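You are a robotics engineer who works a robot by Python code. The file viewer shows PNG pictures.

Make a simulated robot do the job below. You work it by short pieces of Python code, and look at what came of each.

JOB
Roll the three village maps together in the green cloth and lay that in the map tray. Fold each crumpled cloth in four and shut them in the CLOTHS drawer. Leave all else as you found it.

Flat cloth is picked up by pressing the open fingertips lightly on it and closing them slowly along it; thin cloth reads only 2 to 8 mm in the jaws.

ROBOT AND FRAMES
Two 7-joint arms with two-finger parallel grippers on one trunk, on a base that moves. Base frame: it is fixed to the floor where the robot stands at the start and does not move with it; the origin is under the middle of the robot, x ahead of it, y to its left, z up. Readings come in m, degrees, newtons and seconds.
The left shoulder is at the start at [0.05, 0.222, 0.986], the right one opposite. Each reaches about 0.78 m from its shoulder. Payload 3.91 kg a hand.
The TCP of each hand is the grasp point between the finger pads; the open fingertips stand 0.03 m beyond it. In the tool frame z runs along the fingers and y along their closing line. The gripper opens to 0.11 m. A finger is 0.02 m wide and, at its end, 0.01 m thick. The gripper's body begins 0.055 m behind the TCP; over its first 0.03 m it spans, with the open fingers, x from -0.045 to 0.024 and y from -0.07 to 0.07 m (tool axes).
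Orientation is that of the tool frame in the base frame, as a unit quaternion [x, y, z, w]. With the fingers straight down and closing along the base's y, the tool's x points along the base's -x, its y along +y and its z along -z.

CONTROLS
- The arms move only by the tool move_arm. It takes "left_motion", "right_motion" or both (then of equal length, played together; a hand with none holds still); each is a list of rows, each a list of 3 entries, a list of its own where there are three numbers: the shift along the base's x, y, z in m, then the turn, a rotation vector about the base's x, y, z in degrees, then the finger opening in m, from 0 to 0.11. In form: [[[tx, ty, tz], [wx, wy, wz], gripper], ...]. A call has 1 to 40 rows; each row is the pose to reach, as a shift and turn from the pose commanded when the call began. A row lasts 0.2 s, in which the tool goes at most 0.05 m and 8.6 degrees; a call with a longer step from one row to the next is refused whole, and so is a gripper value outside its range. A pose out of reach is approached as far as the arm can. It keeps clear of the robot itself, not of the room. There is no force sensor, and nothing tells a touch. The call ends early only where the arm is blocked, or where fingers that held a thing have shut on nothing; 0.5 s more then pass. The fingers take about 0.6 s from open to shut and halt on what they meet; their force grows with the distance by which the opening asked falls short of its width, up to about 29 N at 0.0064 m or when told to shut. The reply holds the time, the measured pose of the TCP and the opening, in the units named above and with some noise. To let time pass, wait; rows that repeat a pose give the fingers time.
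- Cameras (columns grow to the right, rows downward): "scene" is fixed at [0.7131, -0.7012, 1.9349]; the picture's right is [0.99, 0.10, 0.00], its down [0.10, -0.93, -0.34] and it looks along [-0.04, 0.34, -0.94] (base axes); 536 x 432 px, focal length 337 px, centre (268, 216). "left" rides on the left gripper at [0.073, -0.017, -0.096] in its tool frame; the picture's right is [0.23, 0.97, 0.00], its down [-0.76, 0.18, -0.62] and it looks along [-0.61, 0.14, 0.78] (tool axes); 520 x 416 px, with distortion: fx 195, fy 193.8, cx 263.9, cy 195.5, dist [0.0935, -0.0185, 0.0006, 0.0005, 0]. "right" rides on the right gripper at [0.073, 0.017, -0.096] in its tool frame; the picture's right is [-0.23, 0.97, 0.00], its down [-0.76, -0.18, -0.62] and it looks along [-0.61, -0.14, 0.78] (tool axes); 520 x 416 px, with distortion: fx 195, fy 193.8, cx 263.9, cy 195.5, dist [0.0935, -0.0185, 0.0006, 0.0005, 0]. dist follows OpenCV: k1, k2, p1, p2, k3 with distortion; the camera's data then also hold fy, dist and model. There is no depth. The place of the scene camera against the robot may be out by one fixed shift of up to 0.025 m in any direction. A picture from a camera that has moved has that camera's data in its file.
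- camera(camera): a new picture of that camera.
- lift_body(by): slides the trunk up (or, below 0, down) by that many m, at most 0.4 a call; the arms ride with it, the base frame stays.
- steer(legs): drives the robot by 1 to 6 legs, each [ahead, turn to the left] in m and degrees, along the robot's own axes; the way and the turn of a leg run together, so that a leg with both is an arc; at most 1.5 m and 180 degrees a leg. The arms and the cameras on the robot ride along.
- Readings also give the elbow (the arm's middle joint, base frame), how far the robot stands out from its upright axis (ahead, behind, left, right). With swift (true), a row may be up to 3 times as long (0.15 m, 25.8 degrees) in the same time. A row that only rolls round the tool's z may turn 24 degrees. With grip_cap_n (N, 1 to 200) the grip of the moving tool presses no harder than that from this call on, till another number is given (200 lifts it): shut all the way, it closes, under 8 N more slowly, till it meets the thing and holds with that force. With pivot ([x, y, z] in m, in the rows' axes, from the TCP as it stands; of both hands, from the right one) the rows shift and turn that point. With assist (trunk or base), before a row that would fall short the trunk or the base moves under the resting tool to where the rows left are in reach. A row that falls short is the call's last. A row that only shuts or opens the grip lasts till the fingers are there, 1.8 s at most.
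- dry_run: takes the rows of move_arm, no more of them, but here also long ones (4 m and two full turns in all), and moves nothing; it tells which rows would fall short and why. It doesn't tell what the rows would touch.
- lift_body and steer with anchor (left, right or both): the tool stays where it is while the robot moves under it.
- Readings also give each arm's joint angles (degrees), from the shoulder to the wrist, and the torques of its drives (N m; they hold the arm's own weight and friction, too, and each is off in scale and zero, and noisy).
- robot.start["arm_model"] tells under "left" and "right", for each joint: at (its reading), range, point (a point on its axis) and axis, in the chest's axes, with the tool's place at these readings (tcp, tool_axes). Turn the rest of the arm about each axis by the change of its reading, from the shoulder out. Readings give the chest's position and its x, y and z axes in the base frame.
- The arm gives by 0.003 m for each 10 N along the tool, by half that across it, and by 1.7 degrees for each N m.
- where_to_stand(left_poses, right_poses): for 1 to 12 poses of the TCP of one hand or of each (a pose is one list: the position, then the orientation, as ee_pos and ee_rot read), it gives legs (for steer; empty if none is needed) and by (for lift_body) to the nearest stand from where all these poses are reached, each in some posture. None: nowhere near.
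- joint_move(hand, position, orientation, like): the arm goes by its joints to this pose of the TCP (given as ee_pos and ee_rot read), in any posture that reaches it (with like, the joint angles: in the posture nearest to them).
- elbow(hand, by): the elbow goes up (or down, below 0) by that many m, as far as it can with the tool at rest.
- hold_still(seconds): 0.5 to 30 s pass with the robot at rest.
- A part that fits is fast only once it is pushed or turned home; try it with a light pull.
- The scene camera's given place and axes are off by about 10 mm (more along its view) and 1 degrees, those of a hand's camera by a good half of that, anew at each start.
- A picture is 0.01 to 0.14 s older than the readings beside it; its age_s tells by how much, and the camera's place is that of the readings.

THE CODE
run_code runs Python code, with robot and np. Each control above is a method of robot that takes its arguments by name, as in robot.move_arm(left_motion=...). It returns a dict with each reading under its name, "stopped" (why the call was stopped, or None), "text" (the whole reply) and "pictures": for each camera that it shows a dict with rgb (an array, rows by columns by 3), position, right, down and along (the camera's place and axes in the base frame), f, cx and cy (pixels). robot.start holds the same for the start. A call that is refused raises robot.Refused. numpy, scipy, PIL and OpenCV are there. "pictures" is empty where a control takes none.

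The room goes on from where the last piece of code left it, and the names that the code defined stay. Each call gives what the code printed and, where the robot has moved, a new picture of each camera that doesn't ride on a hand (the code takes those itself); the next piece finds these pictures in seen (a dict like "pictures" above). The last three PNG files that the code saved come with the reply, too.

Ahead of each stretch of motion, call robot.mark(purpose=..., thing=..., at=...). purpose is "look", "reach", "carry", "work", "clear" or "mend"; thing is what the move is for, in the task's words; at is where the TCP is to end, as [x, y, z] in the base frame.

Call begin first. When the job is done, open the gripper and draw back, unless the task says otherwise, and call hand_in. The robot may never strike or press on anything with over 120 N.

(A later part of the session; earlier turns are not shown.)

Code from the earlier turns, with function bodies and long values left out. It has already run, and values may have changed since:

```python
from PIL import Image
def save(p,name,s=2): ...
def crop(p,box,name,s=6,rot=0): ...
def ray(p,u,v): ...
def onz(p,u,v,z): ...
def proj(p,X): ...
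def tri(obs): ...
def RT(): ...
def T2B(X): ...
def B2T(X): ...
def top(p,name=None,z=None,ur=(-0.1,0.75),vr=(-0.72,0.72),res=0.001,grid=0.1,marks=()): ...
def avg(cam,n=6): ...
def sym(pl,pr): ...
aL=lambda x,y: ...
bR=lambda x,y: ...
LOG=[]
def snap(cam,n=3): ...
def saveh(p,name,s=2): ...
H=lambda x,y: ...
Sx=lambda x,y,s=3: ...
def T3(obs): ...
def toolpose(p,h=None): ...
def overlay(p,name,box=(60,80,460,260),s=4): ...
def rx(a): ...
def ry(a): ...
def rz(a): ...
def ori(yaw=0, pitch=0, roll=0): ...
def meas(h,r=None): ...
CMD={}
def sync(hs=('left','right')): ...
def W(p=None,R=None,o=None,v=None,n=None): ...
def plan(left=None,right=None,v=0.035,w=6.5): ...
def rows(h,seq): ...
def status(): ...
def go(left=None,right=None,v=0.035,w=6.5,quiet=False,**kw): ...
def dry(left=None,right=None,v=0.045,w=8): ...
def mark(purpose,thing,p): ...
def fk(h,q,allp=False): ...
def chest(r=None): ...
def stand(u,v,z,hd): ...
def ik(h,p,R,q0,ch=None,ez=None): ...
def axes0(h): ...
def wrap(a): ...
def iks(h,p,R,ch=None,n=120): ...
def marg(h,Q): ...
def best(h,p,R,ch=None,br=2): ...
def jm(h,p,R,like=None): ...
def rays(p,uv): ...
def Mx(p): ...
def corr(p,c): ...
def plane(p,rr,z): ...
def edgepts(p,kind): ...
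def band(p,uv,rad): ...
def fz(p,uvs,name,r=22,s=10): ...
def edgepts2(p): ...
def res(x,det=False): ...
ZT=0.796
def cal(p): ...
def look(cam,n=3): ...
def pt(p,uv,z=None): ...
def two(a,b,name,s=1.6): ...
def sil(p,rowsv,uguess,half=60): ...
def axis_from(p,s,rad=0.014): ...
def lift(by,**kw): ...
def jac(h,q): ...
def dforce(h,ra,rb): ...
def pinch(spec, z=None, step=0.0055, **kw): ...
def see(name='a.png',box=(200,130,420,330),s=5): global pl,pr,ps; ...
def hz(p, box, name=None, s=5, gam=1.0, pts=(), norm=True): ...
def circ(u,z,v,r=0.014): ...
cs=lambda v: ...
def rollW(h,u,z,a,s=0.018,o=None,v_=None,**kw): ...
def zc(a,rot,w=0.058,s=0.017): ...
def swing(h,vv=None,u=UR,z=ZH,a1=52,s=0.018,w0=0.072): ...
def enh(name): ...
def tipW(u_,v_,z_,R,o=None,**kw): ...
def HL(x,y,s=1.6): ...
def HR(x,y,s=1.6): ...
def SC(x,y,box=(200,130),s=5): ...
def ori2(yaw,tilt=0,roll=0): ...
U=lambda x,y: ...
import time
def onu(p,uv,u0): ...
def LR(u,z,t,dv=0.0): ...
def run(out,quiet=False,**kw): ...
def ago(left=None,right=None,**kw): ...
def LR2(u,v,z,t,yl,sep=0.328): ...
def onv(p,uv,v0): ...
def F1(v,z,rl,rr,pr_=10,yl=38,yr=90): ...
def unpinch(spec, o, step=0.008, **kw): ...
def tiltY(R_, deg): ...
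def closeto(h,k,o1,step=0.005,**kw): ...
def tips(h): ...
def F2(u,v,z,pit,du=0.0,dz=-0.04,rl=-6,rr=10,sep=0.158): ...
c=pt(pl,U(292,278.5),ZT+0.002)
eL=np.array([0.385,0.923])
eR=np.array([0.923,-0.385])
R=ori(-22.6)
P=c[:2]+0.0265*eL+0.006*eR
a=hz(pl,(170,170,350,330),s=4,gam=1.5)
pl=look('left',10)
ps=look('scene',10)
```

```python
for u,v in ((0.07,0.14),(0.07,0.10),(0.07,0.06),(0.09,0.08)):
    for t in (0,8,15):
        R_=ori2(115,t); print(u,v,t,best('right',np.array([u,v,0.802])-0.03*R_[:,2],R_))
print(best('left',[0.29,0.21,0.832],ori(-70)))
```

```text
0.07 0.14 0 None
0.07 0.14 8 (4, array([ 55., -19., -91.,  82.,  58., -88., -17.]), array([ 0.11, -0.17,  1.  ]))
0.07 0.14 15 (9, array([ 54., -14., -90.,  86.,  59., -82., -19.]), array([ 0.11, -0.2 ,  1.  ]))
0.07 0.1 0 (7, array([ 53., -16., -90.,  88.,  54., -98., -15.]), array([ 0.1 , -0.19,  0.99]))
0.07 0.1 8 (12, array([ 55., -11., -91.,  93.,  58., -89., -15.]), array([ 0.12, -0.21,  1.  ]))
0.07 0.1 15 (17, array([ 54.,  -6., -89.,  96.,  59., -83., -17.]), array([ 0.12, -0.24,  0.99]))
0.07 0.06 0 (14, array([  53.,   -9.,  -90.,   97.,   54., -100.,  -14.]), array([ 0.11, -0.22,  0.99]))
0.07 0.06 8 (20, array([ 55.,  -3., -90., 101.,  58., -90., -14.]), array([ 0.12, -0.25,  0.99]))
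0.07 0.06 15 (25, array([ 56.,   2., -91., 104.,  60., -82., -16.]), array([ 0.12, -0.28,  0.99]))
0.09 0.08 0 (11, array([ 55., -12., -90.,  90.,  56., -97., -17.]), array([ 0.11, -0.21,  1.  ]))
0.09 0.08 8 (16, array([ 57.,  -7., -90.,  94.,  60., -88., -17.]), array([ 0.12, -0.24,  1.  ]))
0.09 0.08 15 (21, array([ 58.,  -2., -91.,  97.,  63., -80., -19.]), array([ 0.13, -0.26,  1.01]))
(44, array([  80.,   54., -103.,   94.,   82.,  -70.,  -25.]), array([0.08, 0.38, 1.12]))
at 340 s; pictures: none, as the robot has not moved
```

```python
mark('carry','corner of the white cloth',[0.08,0.078,0.833])
R=ori(-56)
ago(left=[tipW(0.078,0.10,0.85,ori(-52,-4)),tipW(0.078,0.078,0.815,R),tipW(0.078,0.078,0.805,R,v=0.012)],v=0.028,quiet=True)
pl=look('left',4); a=hz(pl,(110,140,390,330),s=4,gam=1.8)
mark('clear','corner of the white cloth',[0.08,0.08,0.87])
unpinch({'left':1},{'left':0.04},step=0.014,quiet=True)
go(left=[W(CMD['left'][0]+[0.004,0.003,0.045])],quiet=True)
pl=look('left',6); Image.fromarray(np.vstack([a,hz(pl,(110,140,390,330),s=4,gam=1.8)])).save('h.png')
ps=look('scene',8); top(ps,'t.png',z=ZT+0.005,ur=(0.0,0.45),vr=(-0.1,0.3),res=0.0005,grid=0.05)
```

```text
4 rows; every row is in reach
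at 344 s; pictures: scene, h.png, t.png
```

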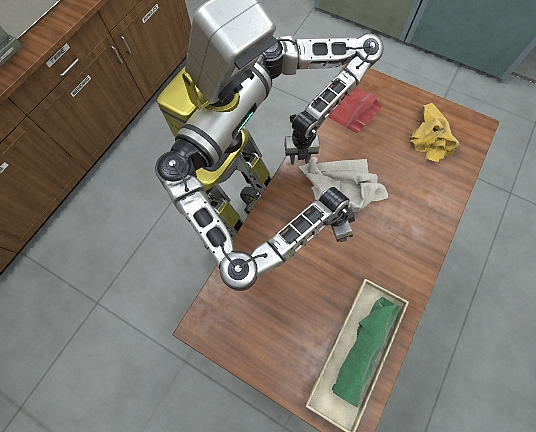

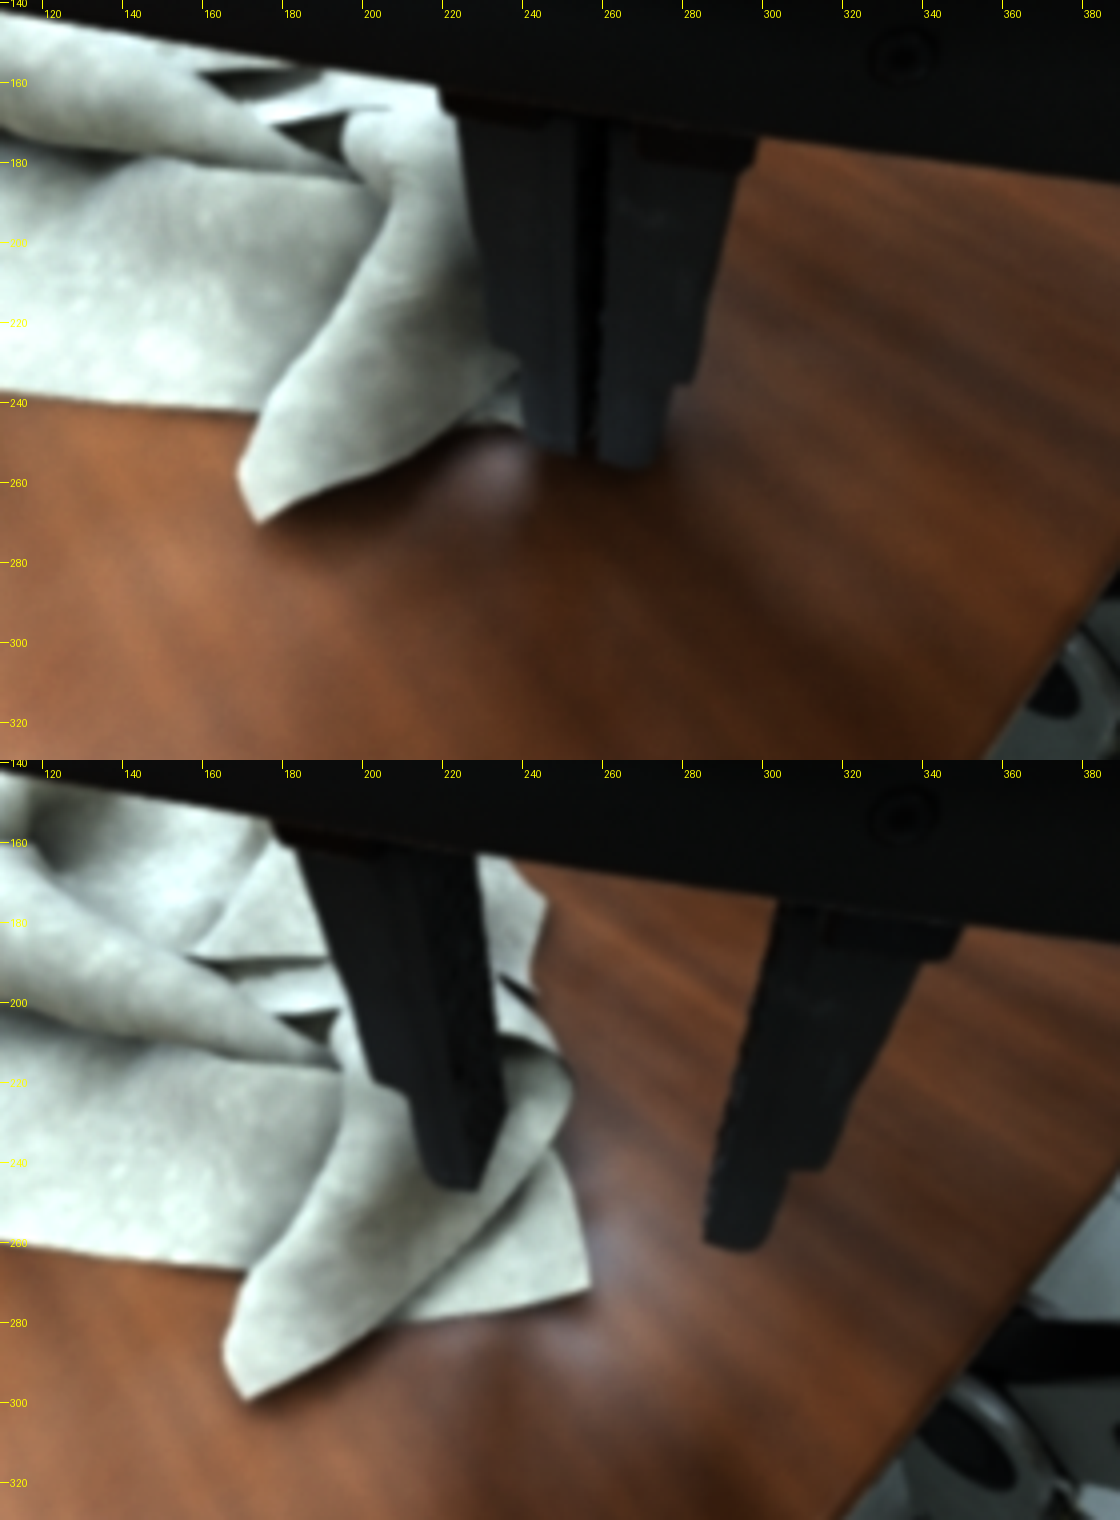

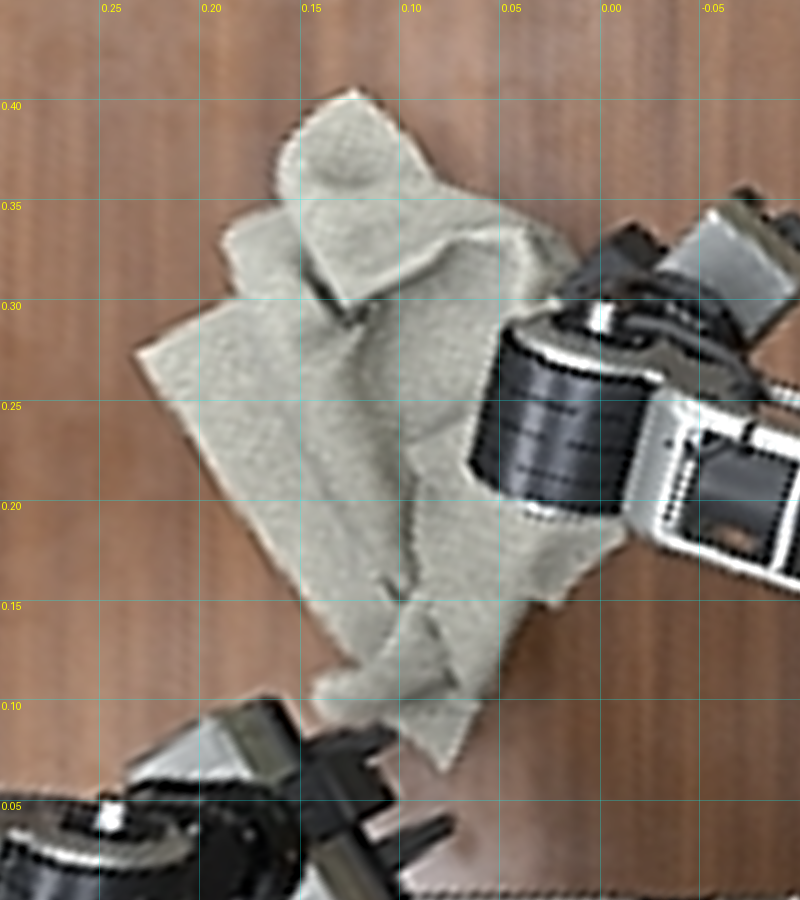

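```python
A=pt(pl,U(257,272),ZT+0.004); print(A, pt(pl,U(208,280),ZT+0.004), pt(pl,U(110,261),ZT+0.004))
e=np.array([0.8,0.6]); n=np.array([0.6,-0.8])
PL=np.array([0.273,0.233])-0.03*e+0.008*n; PR=A[:2]+0.004*e+0.007*n
mark('reach','two neighbouring corners of the white cloth',[PL[0],PL[1],0.832])
L=[tipW(0.17,0.16,0.885,ori(-55),0.04),tipW(*PL,0.835,ori(-53),0.04)]
Rr=[tipW(0.15,-0.08,0.90,ori(90,4,2),0.04),tipW(*PR,0.835,ori(127),0.04)]
ago(left=L,right=Rr,v=0.038,w=7.6)
pl=look('left',6); pr=look('right',6)
top(pl,'t.png',z=ZT+0.004,ur=(0.18,0.34),vr=(0.13,0.29),res=0.00025,grid=0.02,marks=[PL])
top(pr,'t2.png',z=ZT+0.004,ur=(0.01,0.17),vr=(0.01,0.17),res=0.00025,grid=0.02,marks=[PR])
two(pl,pr,'a.png')
```

```text
[0.0678 0.0722 0.8   ] [0.0925 0.11   0.8   ] [0.1709 0.1651 0.8   ]
12 rows; every row is in reach
left [0.2531 0.209  0.8654] err mm [-0.7  0.4  0.4] deg 0.2 open 0.0403 q [90.8, 59.2, -111.4, 106.5, 84.4, -70.0, -3.3] el [0.06 0.4  1.16]
right [0.0754 0.0693 0.8646] err mm [ 0.2  0.3 -0.4] deg 0.2 open 0.0415 q [76.1, -12.6, -100.7, 97.1, 75.6, -84.4, -17.1] el [ 0.16 -0.21  1.09]
t 346.4 stopped None chest [-0.1676 -0.0584  1.1604]
at 346 s; pictures: scene, t.png, t2.png, a.png
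```

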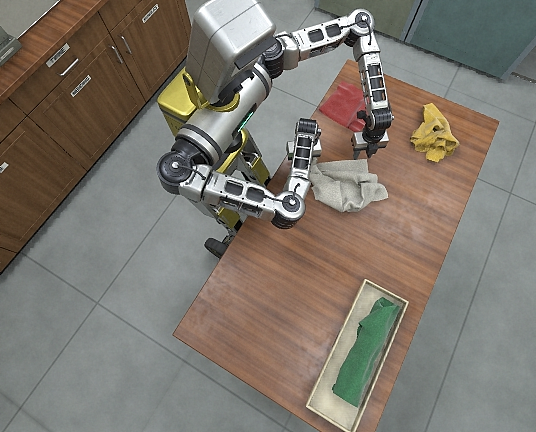

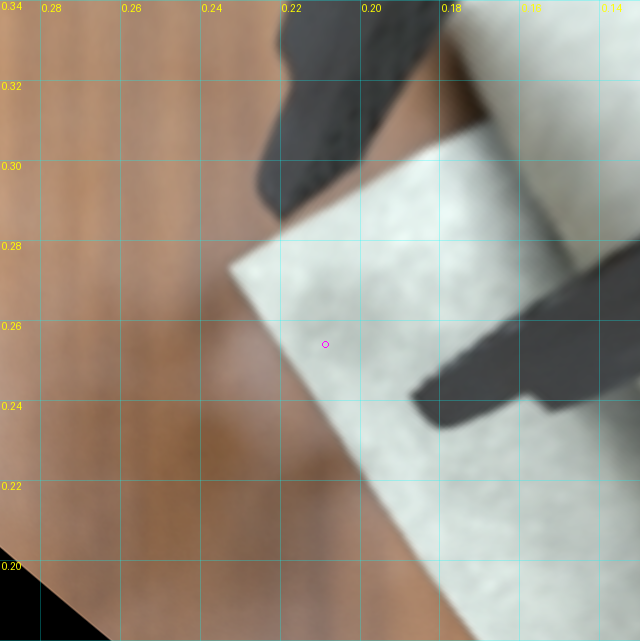

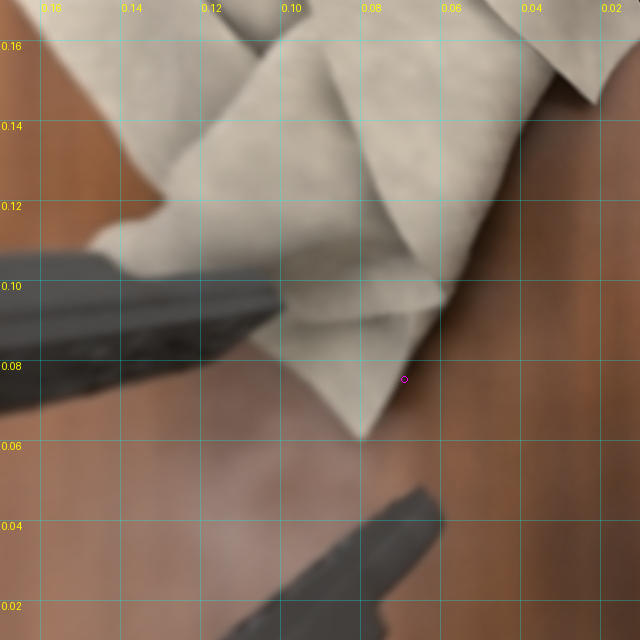

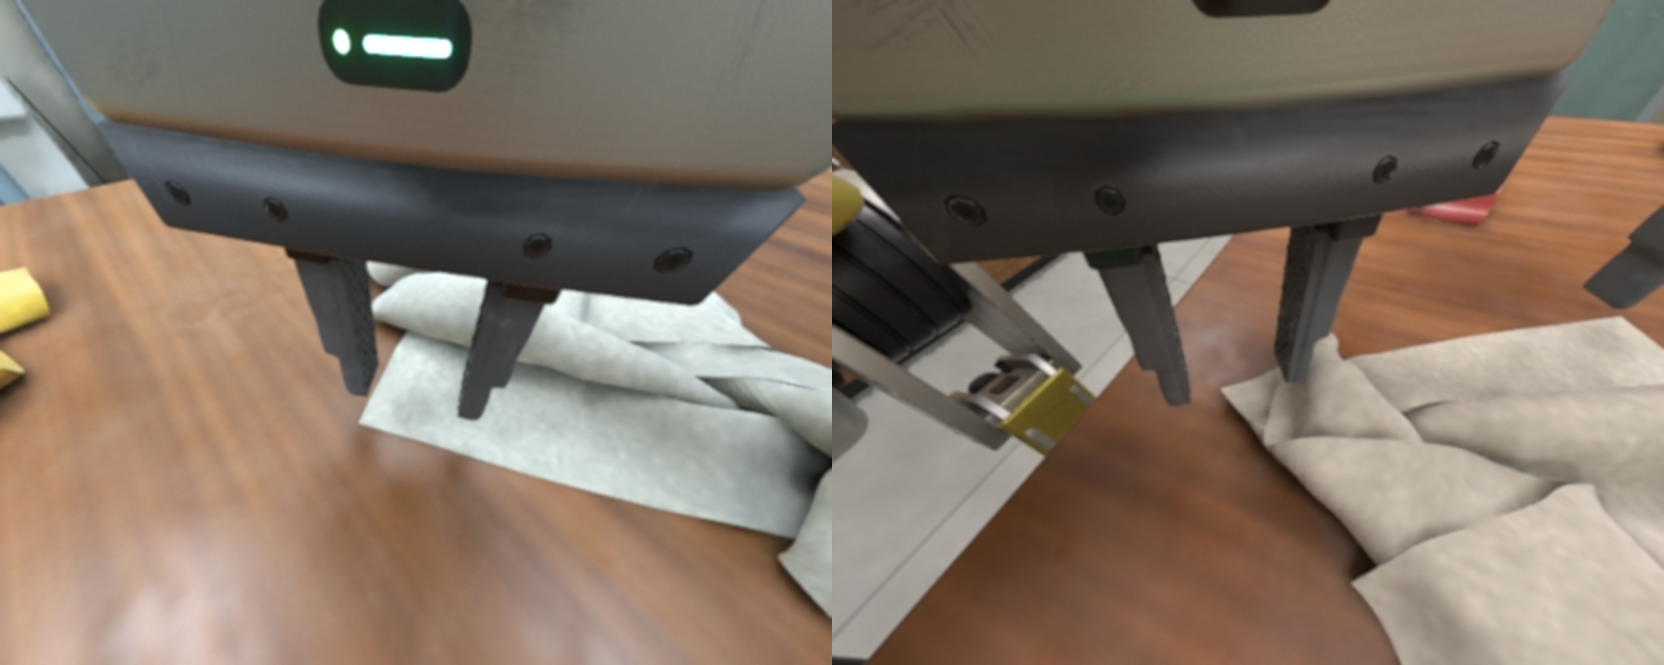

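```python
lp=[p for p in LOG if p['cam']=='left'][-2]; lp=cal(lp)
hz(pr,(220,200,320,300),'h.png',s=9,gam=1.5)
print(T3([(lp,*U(257,272)),(pr,*HR(1221,388)[-2:])]))
print(T3([(lp,*U(208,280)),(pr,*HR(1277,369)[-2:])]))
print(T3([(lp,*U(248,237)),(pr,*HR(1262,437)[-2:])]))
```

```text
(array([0.0641, 0.075 , 0.8103]), [0.0006, 0.0006])
(array([0.0885, 0.108 , 0.8013]), [0.0039, 0.0039])
(array([0.095 , 0.0572, 0.8134]), [0.0014, 0.0014])
at 346 s; pictures: h.png
```

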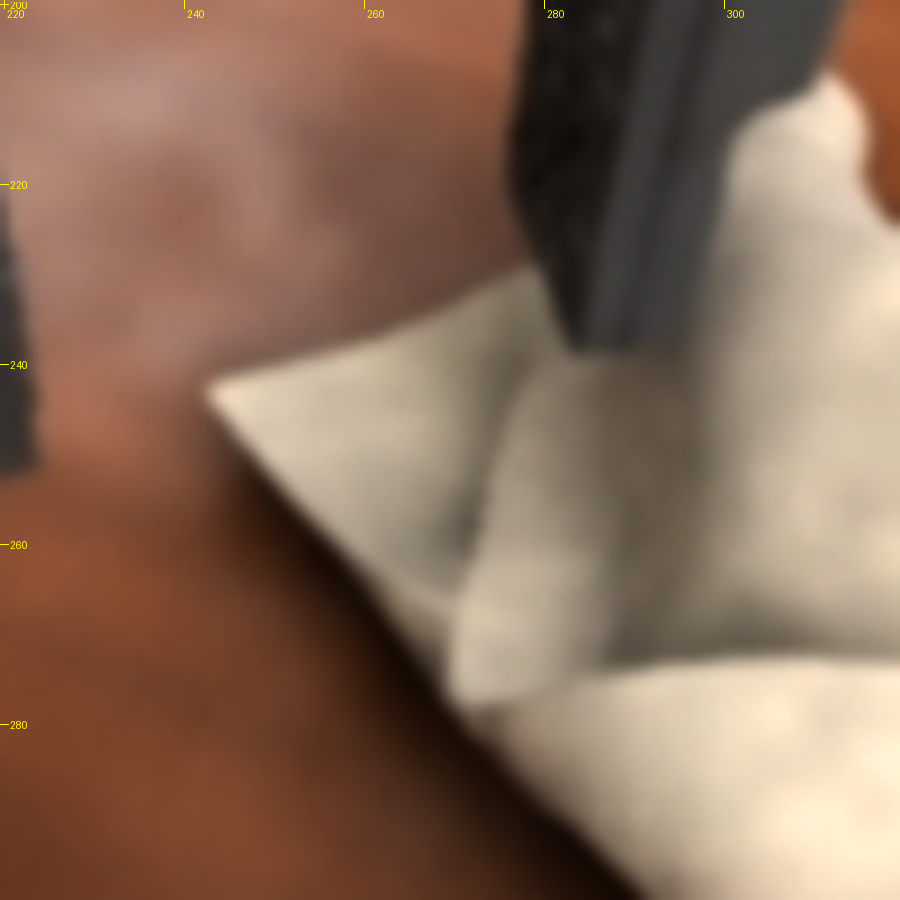

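```python
PR=np.array([0.0735,0.0765])
L=[tipW(*PL,0.822,ori(-53),0.04),tipW(*PL,0.8000,ori(-53),0.04,v=0.012)]
Rr=[tipW(*PR,0.826,ori(185),0.048),tipW(*PR,0.8008,ori(186),0.048,v=0.012)]
ago(left=L,right=Rr,w=7.8,quiet=True); tips('left'); tips('right')
mark('work','two neighbouring corners of the white cloth',CMD['left'][0])
pinch({'left':0,'right':0},step=0.0055)
see(box=None)
```

```text
13 rows; every row is in reach
left tilt deg (+y finger lower) 0.02 tilt x 0.16 +y tip [0.2725 0.2231 0.8013] -y tip [0.2339 0.1942 0.8013]
right tilt deg (+y finger lower) -0.11 tilt x -0.02 +y tip [0.0763 0.0492 0.8006] -y tip [0.0706 0.1044 0.8004]
left [0.2534 0.2084 0.8313] err mm [-0.4 -0.2  1.3] deg 0.3 open 0.0024 q [86.2, 57.3, -112.3, 103.9, 81.1, -65.7, -2.4] el [0.07 0.4  1.14]
right [0.0733 0.076  0.8307] err mm [-0.2 -0.5 -0.1] deg 0.1 open 0.0019 q [76.8, -15.4, -107.8, 93.0, 76.1, -76.9, -75.6] el [ 0.15 -0.19  1.09]
t 356.7 stopped None chest [-0.1677 -0.0585  1.1612]
at 357 s; pictures: scene, a.png
```

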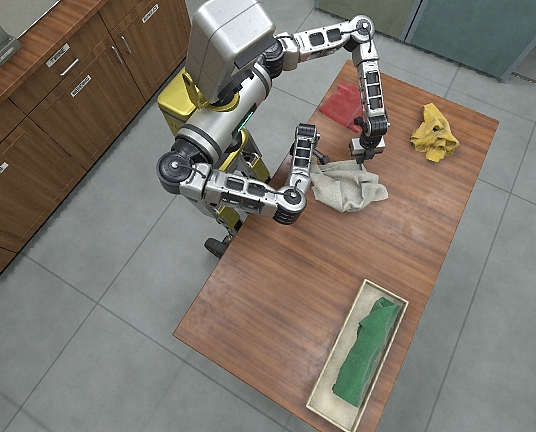

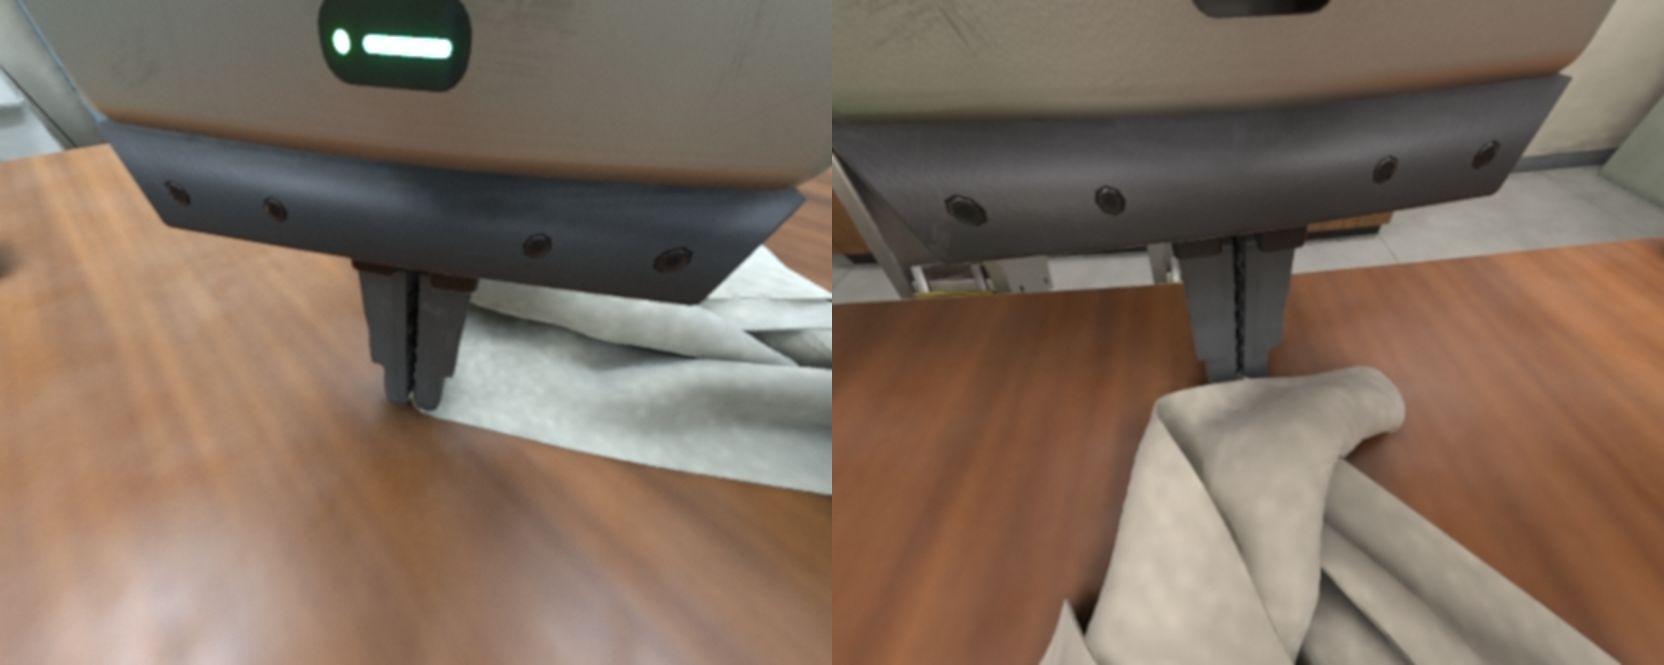

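```python
mark('work','white cloth',[0.075,0.05,1.2])
L=[tipW(0.262,0.19,0.87,ori(-58,3,0)),tipW(0.29,0.10,1.05,ori(-76,14,-5)),tipW(0.305,0.05,1.19,ori(-88,24,-10))]
Rr=[tipW(0.078,0.074,0.87,ori(178,0,5)),tipW(0.082,0.06,1.05,ori(152,3,20)),tipW(0.088,0.05,1.19,ori(135,5,32))]
print([np.linalg.norm(np.array(a['p'])+0.03*a['R'][:,2]-np.array(b['p'])-0.03*b['R'][:,2]) for a,b in zip(L,Rr)])
ago(left=L[:1],right=Rr[:1],v=0.03,w=6)
if min(meas('left')[2],meas('right')[2])>0.0016:
    ago(left=L[1:],right=Rr[1:],v=0.033,w=6)
time.sleep(1.0)
see(box=(250,60,470,260),s=4)
```

```text
[np.float64(0.21751321798916037), np.float64(0.2118112367179796), np.float64(0.21699999999999997)]
2 rows; every row is in reach
left [0.2594 0.1902 0.9005] err mm [-1.1  0.2  0.5] deg 0.3 open 0.0024 q [94.9, 58.4, -109.7, 110.2, 84.3, -72.6, -4.0] el [0.07 0.4  1.17]
right [0.0785 0.0717 0.8993] err mm [ 0.5  0.3 -0.6] deg 0.2 open 0.0019 q [82.2, -10.1, -98.5, 102.0, 79.2, -80.1, -66.6] el [ 0.16 -0.22  1.12]
t 357.8 stopped None chest [-0.1675 -0.0583  1.1605]
9 rows; every row is in reach
left [0.292  0.0554 1.2176] err mm [-0.9  0.2  0.6] deg 0.2 open 0.0024 q [122.6, 40.0, -87.4, 100.7, 102.1, -88.5, -25.0] el [0.1  0.33 1.29]
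right [0.0863 0.0339 1.2149] err mm [ 0.5 -0.2 -0.4] deg 0.3 open 0.0019 q [102.8, 5.7, -55.6, 111.7, 101.0, -88.8, -25.2] el [ 0.16 -0.3   1.24]
t 360.5 stopped None chest [-0.1674 -0.0584  1.162 ]
at 362 s; pictures: scene, a.png, s.png
```

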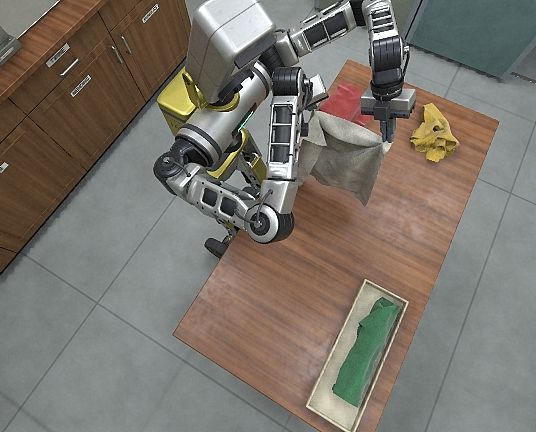

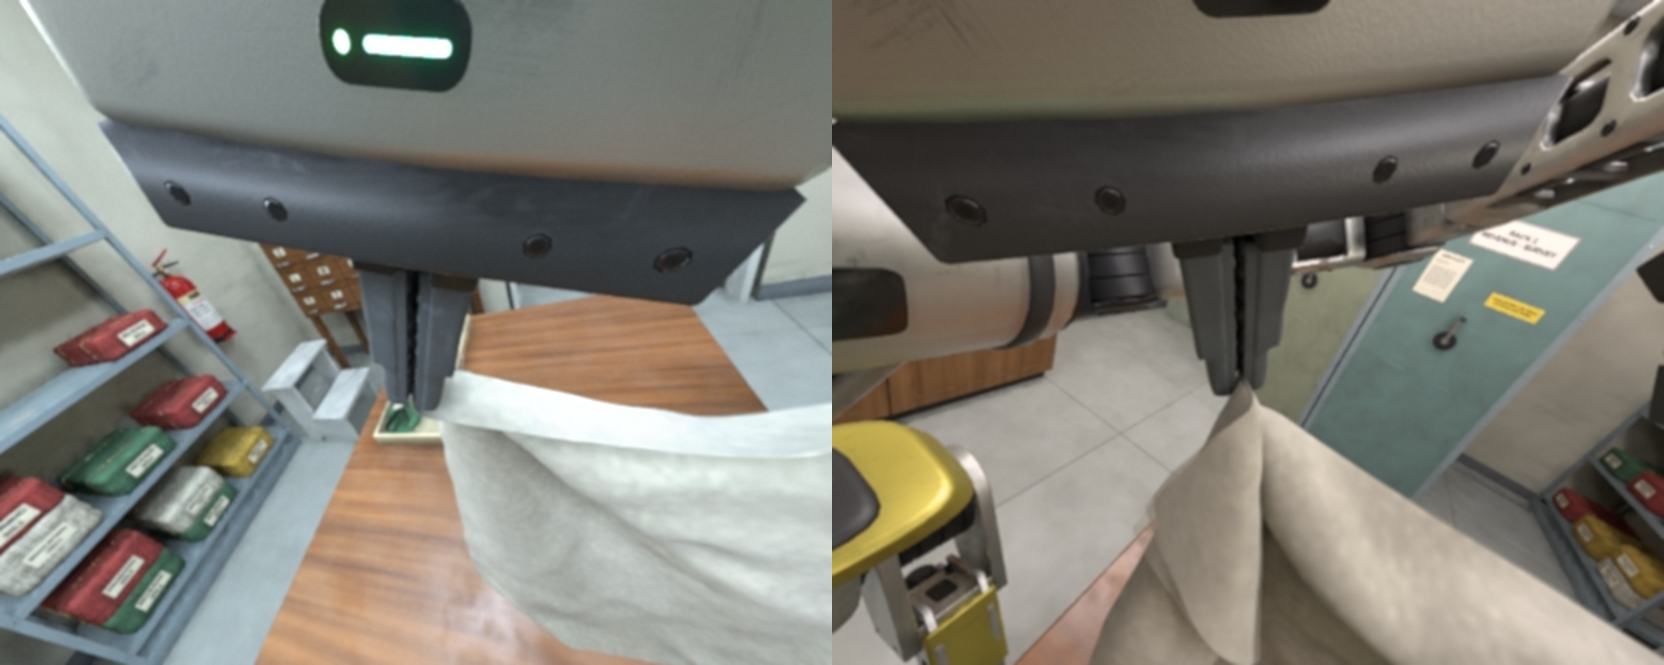

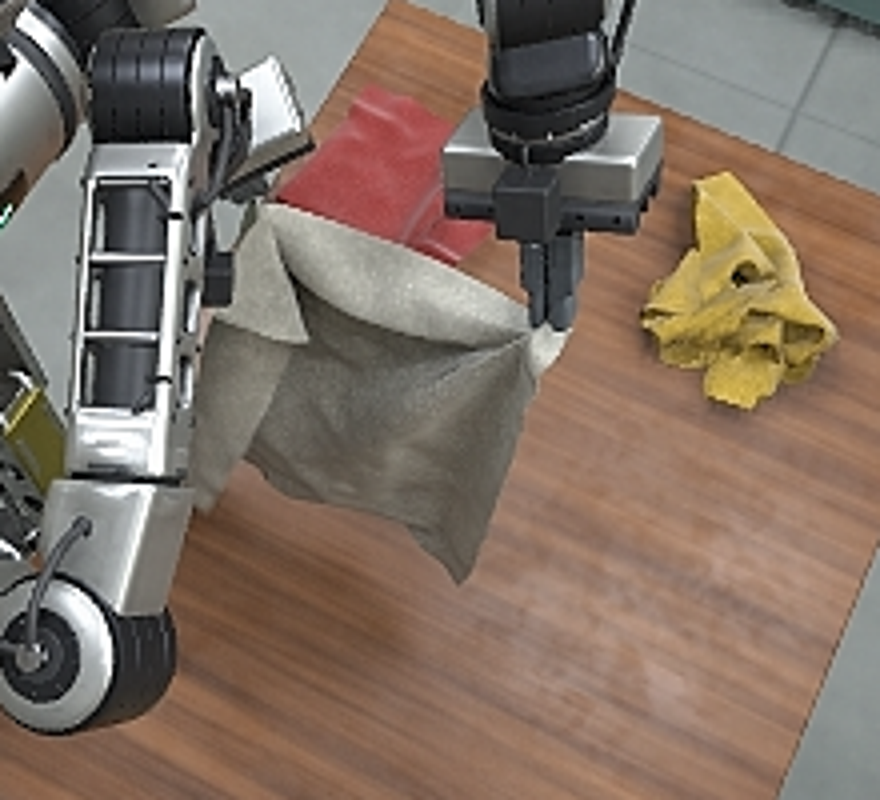

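```python
ps=look('scene',8); pr=look('right',6); pl=look('left',6)
hz(ps,(285,100,400,215),'s.png',s=9,gam=0.8)
hz(pr,(150,220,520,416),'h.png',s=4,gam=1.2)
hz(pl,(220,210,520,416),'h2.png',s=4,gam=2.0)
for nm,q in (('far bottom',(365.2,205.3)),('near bottom',(300.5,188)),('flap tip',(326,145.5)),('flap base',(303,139.5)),('mid bottom',(311,174.5))):
    print(nm,[np.round(onv(ps,q,v),3) for v in (0.05,0.02)])
```

```text
far bottom [array([0.348, 0.05 , 0.809]), array([0.345, 0.02 , 0.868])]
near bottom [array([0.098, 0.05 , 0.694]), array([0.108, 0.02 , 0.759])]
flap tip [array([0.154, 0.05 , 1.047]), array([0.162, 0.02 , 1.093])]
flap base [array([0.079, 0.05 , 1.023]), array([0.09 , 0.02 , 1.071])]
mid bottom [array([0.128, 0.05 , 0.838]), array([0.137, 0.02 , 0.895])]
at 365 s; pictures: s.png, h.png, h2.png
```

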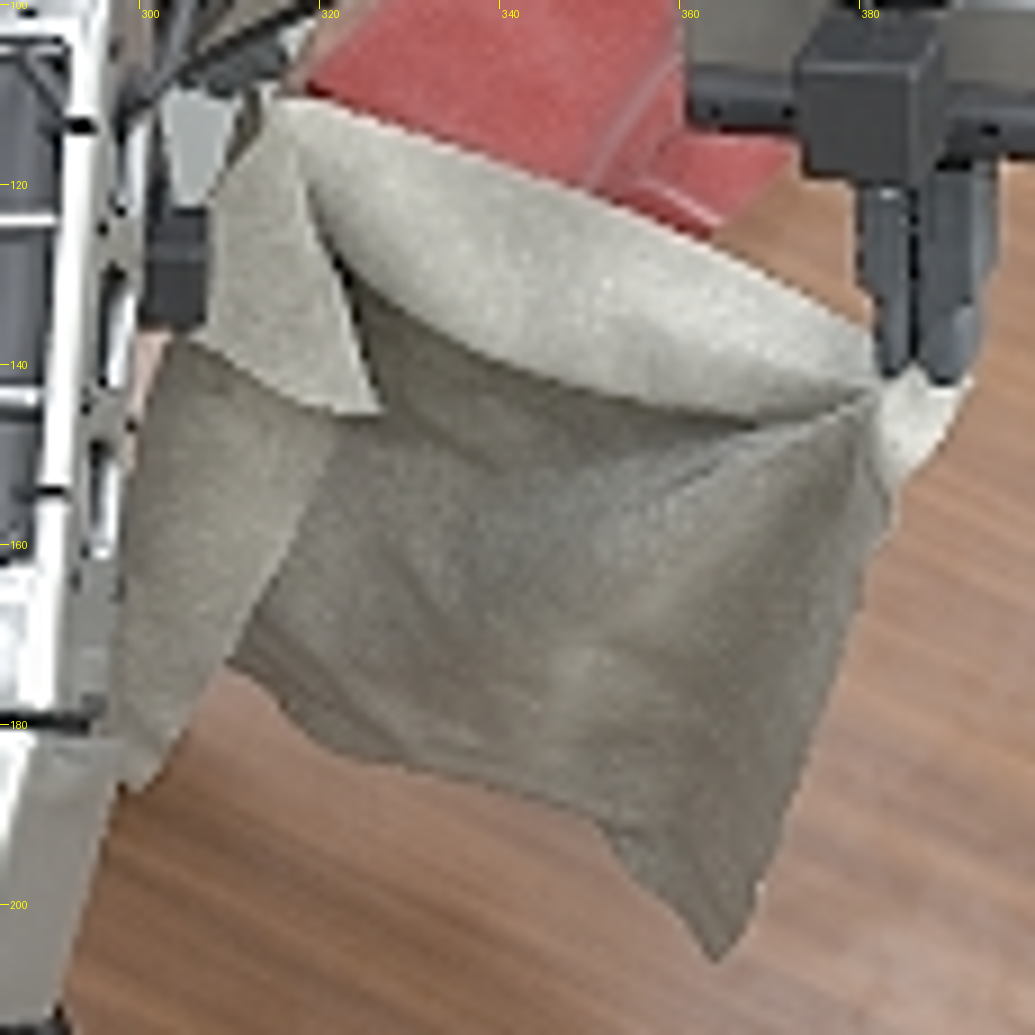

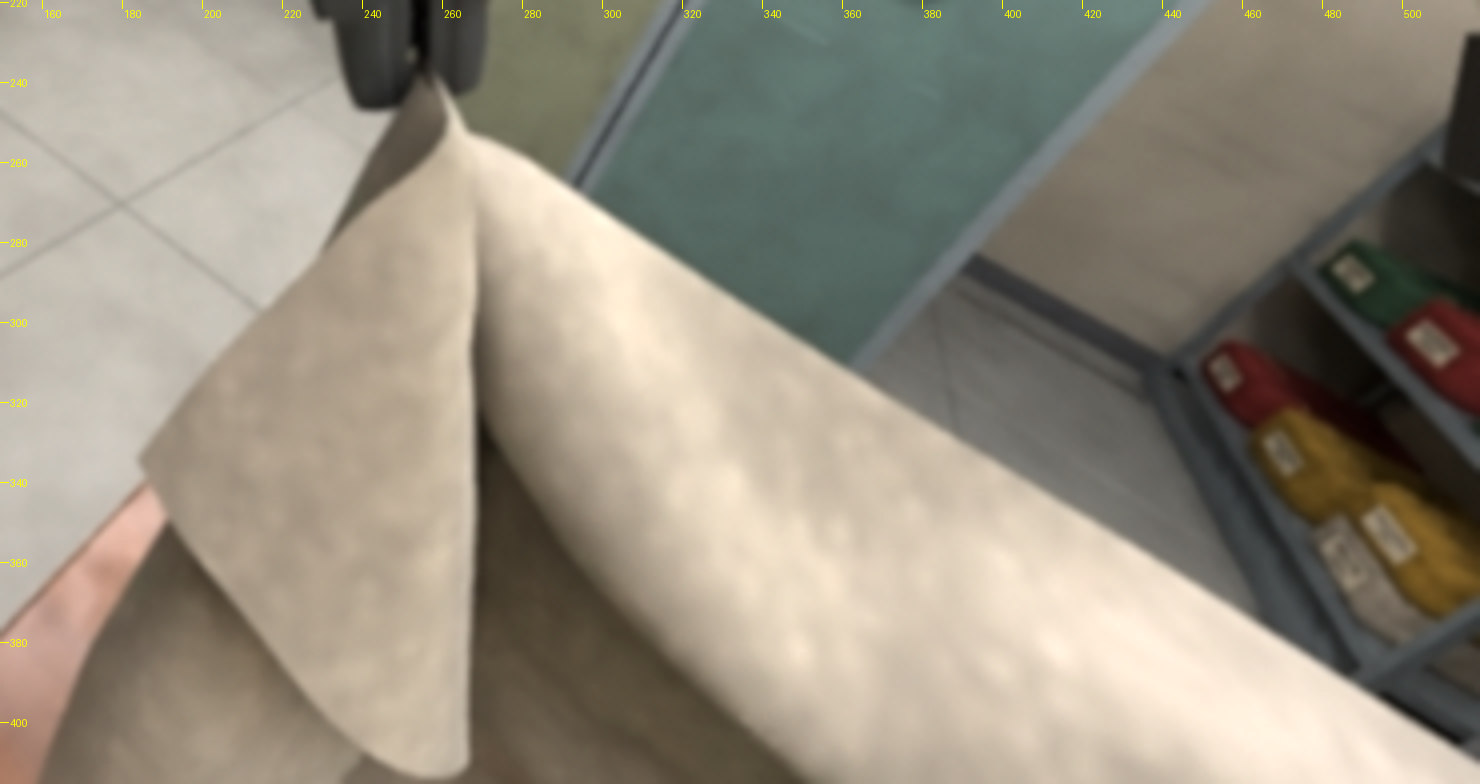

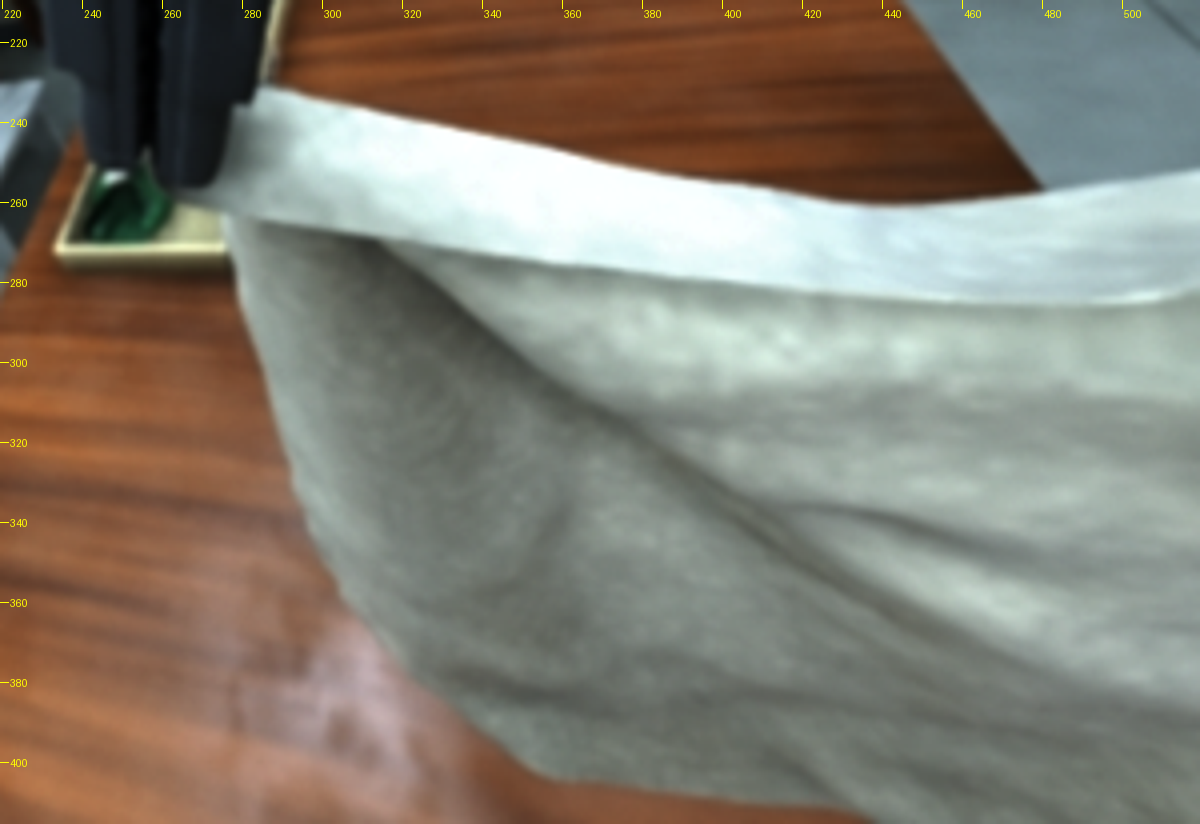

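```python
mark('mend','white cloth',[0.095,0.06,0.845])
def G(v,z,pl_,rl,pr_,rr,dzl=0,yr=135): return tipW(0.31,v,z+dzl,ori(-90,pl_,rl)),tipW(0.094,v,z,ori(yr,pr_,rr))
pts=[(-0.02,1.145,22,-12,4,26),(-0.10,1.045,17,-14,2,16),(-0.125,0.975,14,-14,0,10),(-0.08,0.925,11,-10,0,8),(0.005,0.86,6,-5,0,6,0.005),(0.06,0.818,3,-2,0,5,0.02)]
L=[G(*p)[0] for p in pts]; Rr=[G(*p)[1] for p in pts]
ago(left=L,right=Rr,v=0.032,w=6)
see(box=(260,130,420,290),s=5)
top(pr,'t.png',z=ZT+0.012,ur=(0.0,0.28),vr=(-0.14,0.14),res=0.00035,grid=0.02)
```

```text
13 rows; every row is in reach
left [0.3078 0.0614 0.8681] err mm [-0.7  0.3  0.2] deg 0.2 open 0.0024 q [90.8, 32.4, -110.6, 93.1, 87.6, -66.7, -26.8] el [0.15 0.3  1.16]
right [0.094  0.0574 0.8474] err mm [-0.   0.1 -0.5] deg 0.3 open 0.0019 q [65.9, -5.3, -95.3, 99.5, 64.6, -86.5, -31.1] el [ 0.15 -0.24  1.04]
t 368.9 stopped None chest [-0.1675 -0.0587  1.1605]
at 369 s; pictures: scene, a.png, s.png, t.png
```

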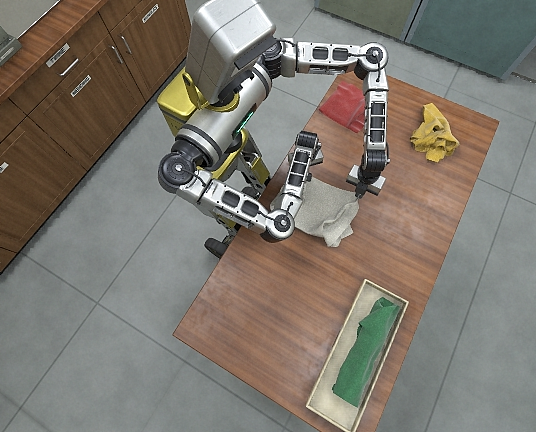

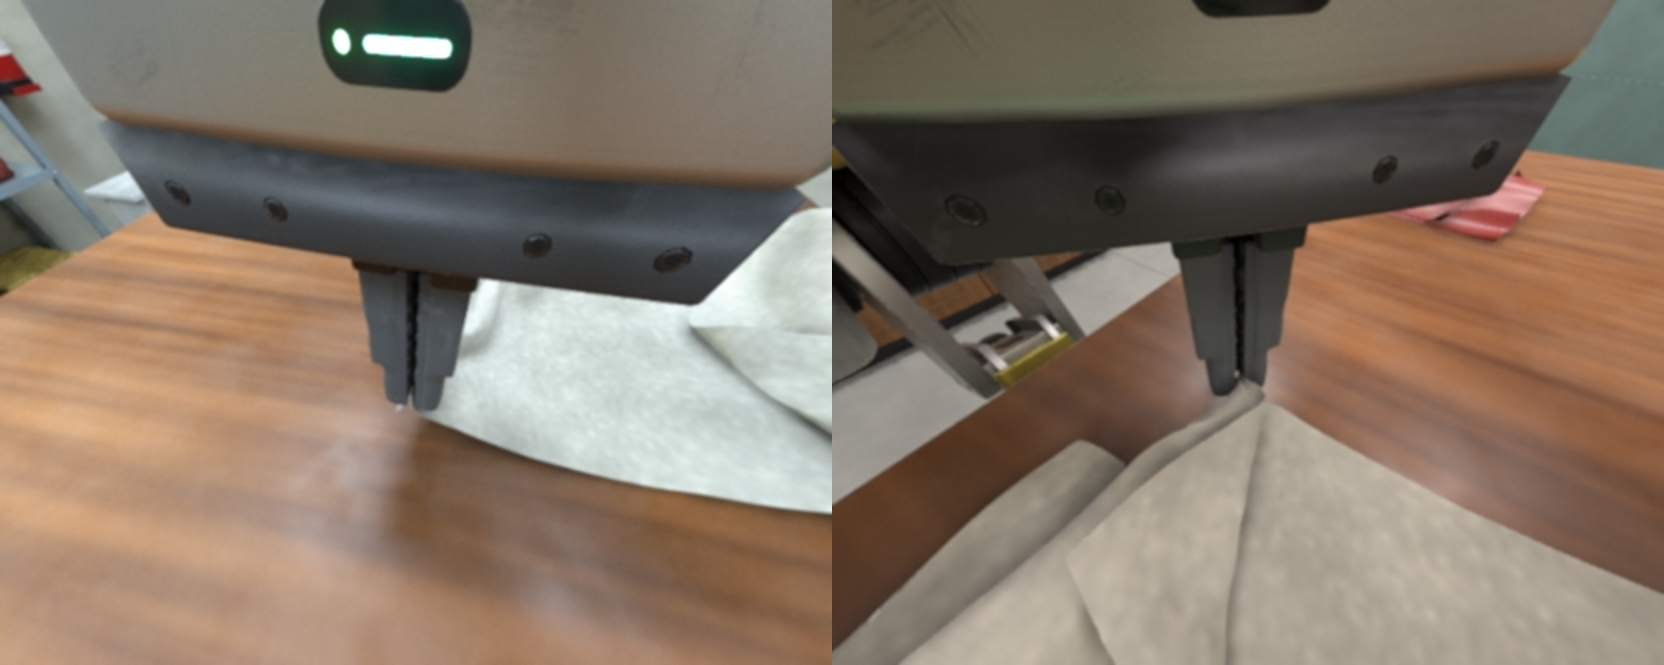

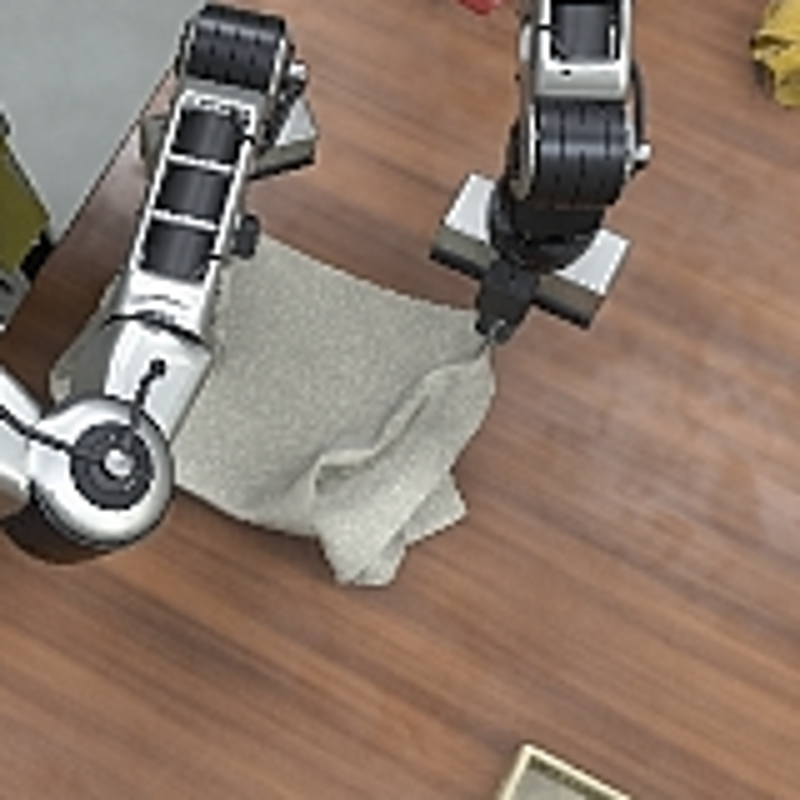

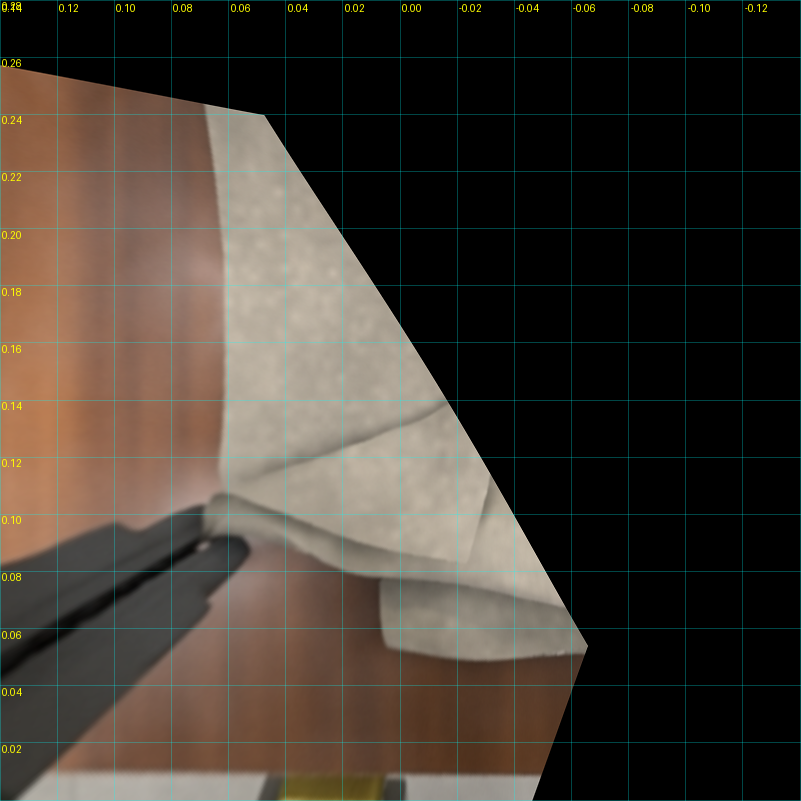

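```python
prA=pr
mark('mend','true corner of the white cloth',[0.1,0.005,0.835])
ago(right=[W(o=0.03,n=2),tipW(0.094,0.045,0.85,ori(148,0,3),0.04),tipW(0.098,0.006,0.852,ori(170),0.04)],w=7.8)
pr=look('right',8)
hz(pr,(130,170,390,380),'h.png',s=4,gam=1.4)
top(pr,'t.png',z=ZT+0.015,ur=(0.02,0.2),vr=(-0.09,0.09),res=0.00025,grid=0.02)
```

```text
8 rows; every row is in reach
left [0.3077 0.0615 0.8681] err mm [-0.7  0.4  0.2] deg 0.2 open 0.0024 q [90.8, 32.4, -110.5, 93.2, 87.5, -66.6, -26.9] el [0.15 0.3  1.16]
right [0.0985 0.006  0.8816] err mm [ 0.5  0.  -0.4] deg 0.2 open 0.0389 q [74.1, 1.0, -95.2, 108.6, 73.0, -90.1, -63.2] el [ 0.16 -0.27  1.08]
t 376.0 stopped None chest [-0.1674 -0.0584  1.1605]
at 376 s; pictures: scene, h.png, t.png
```

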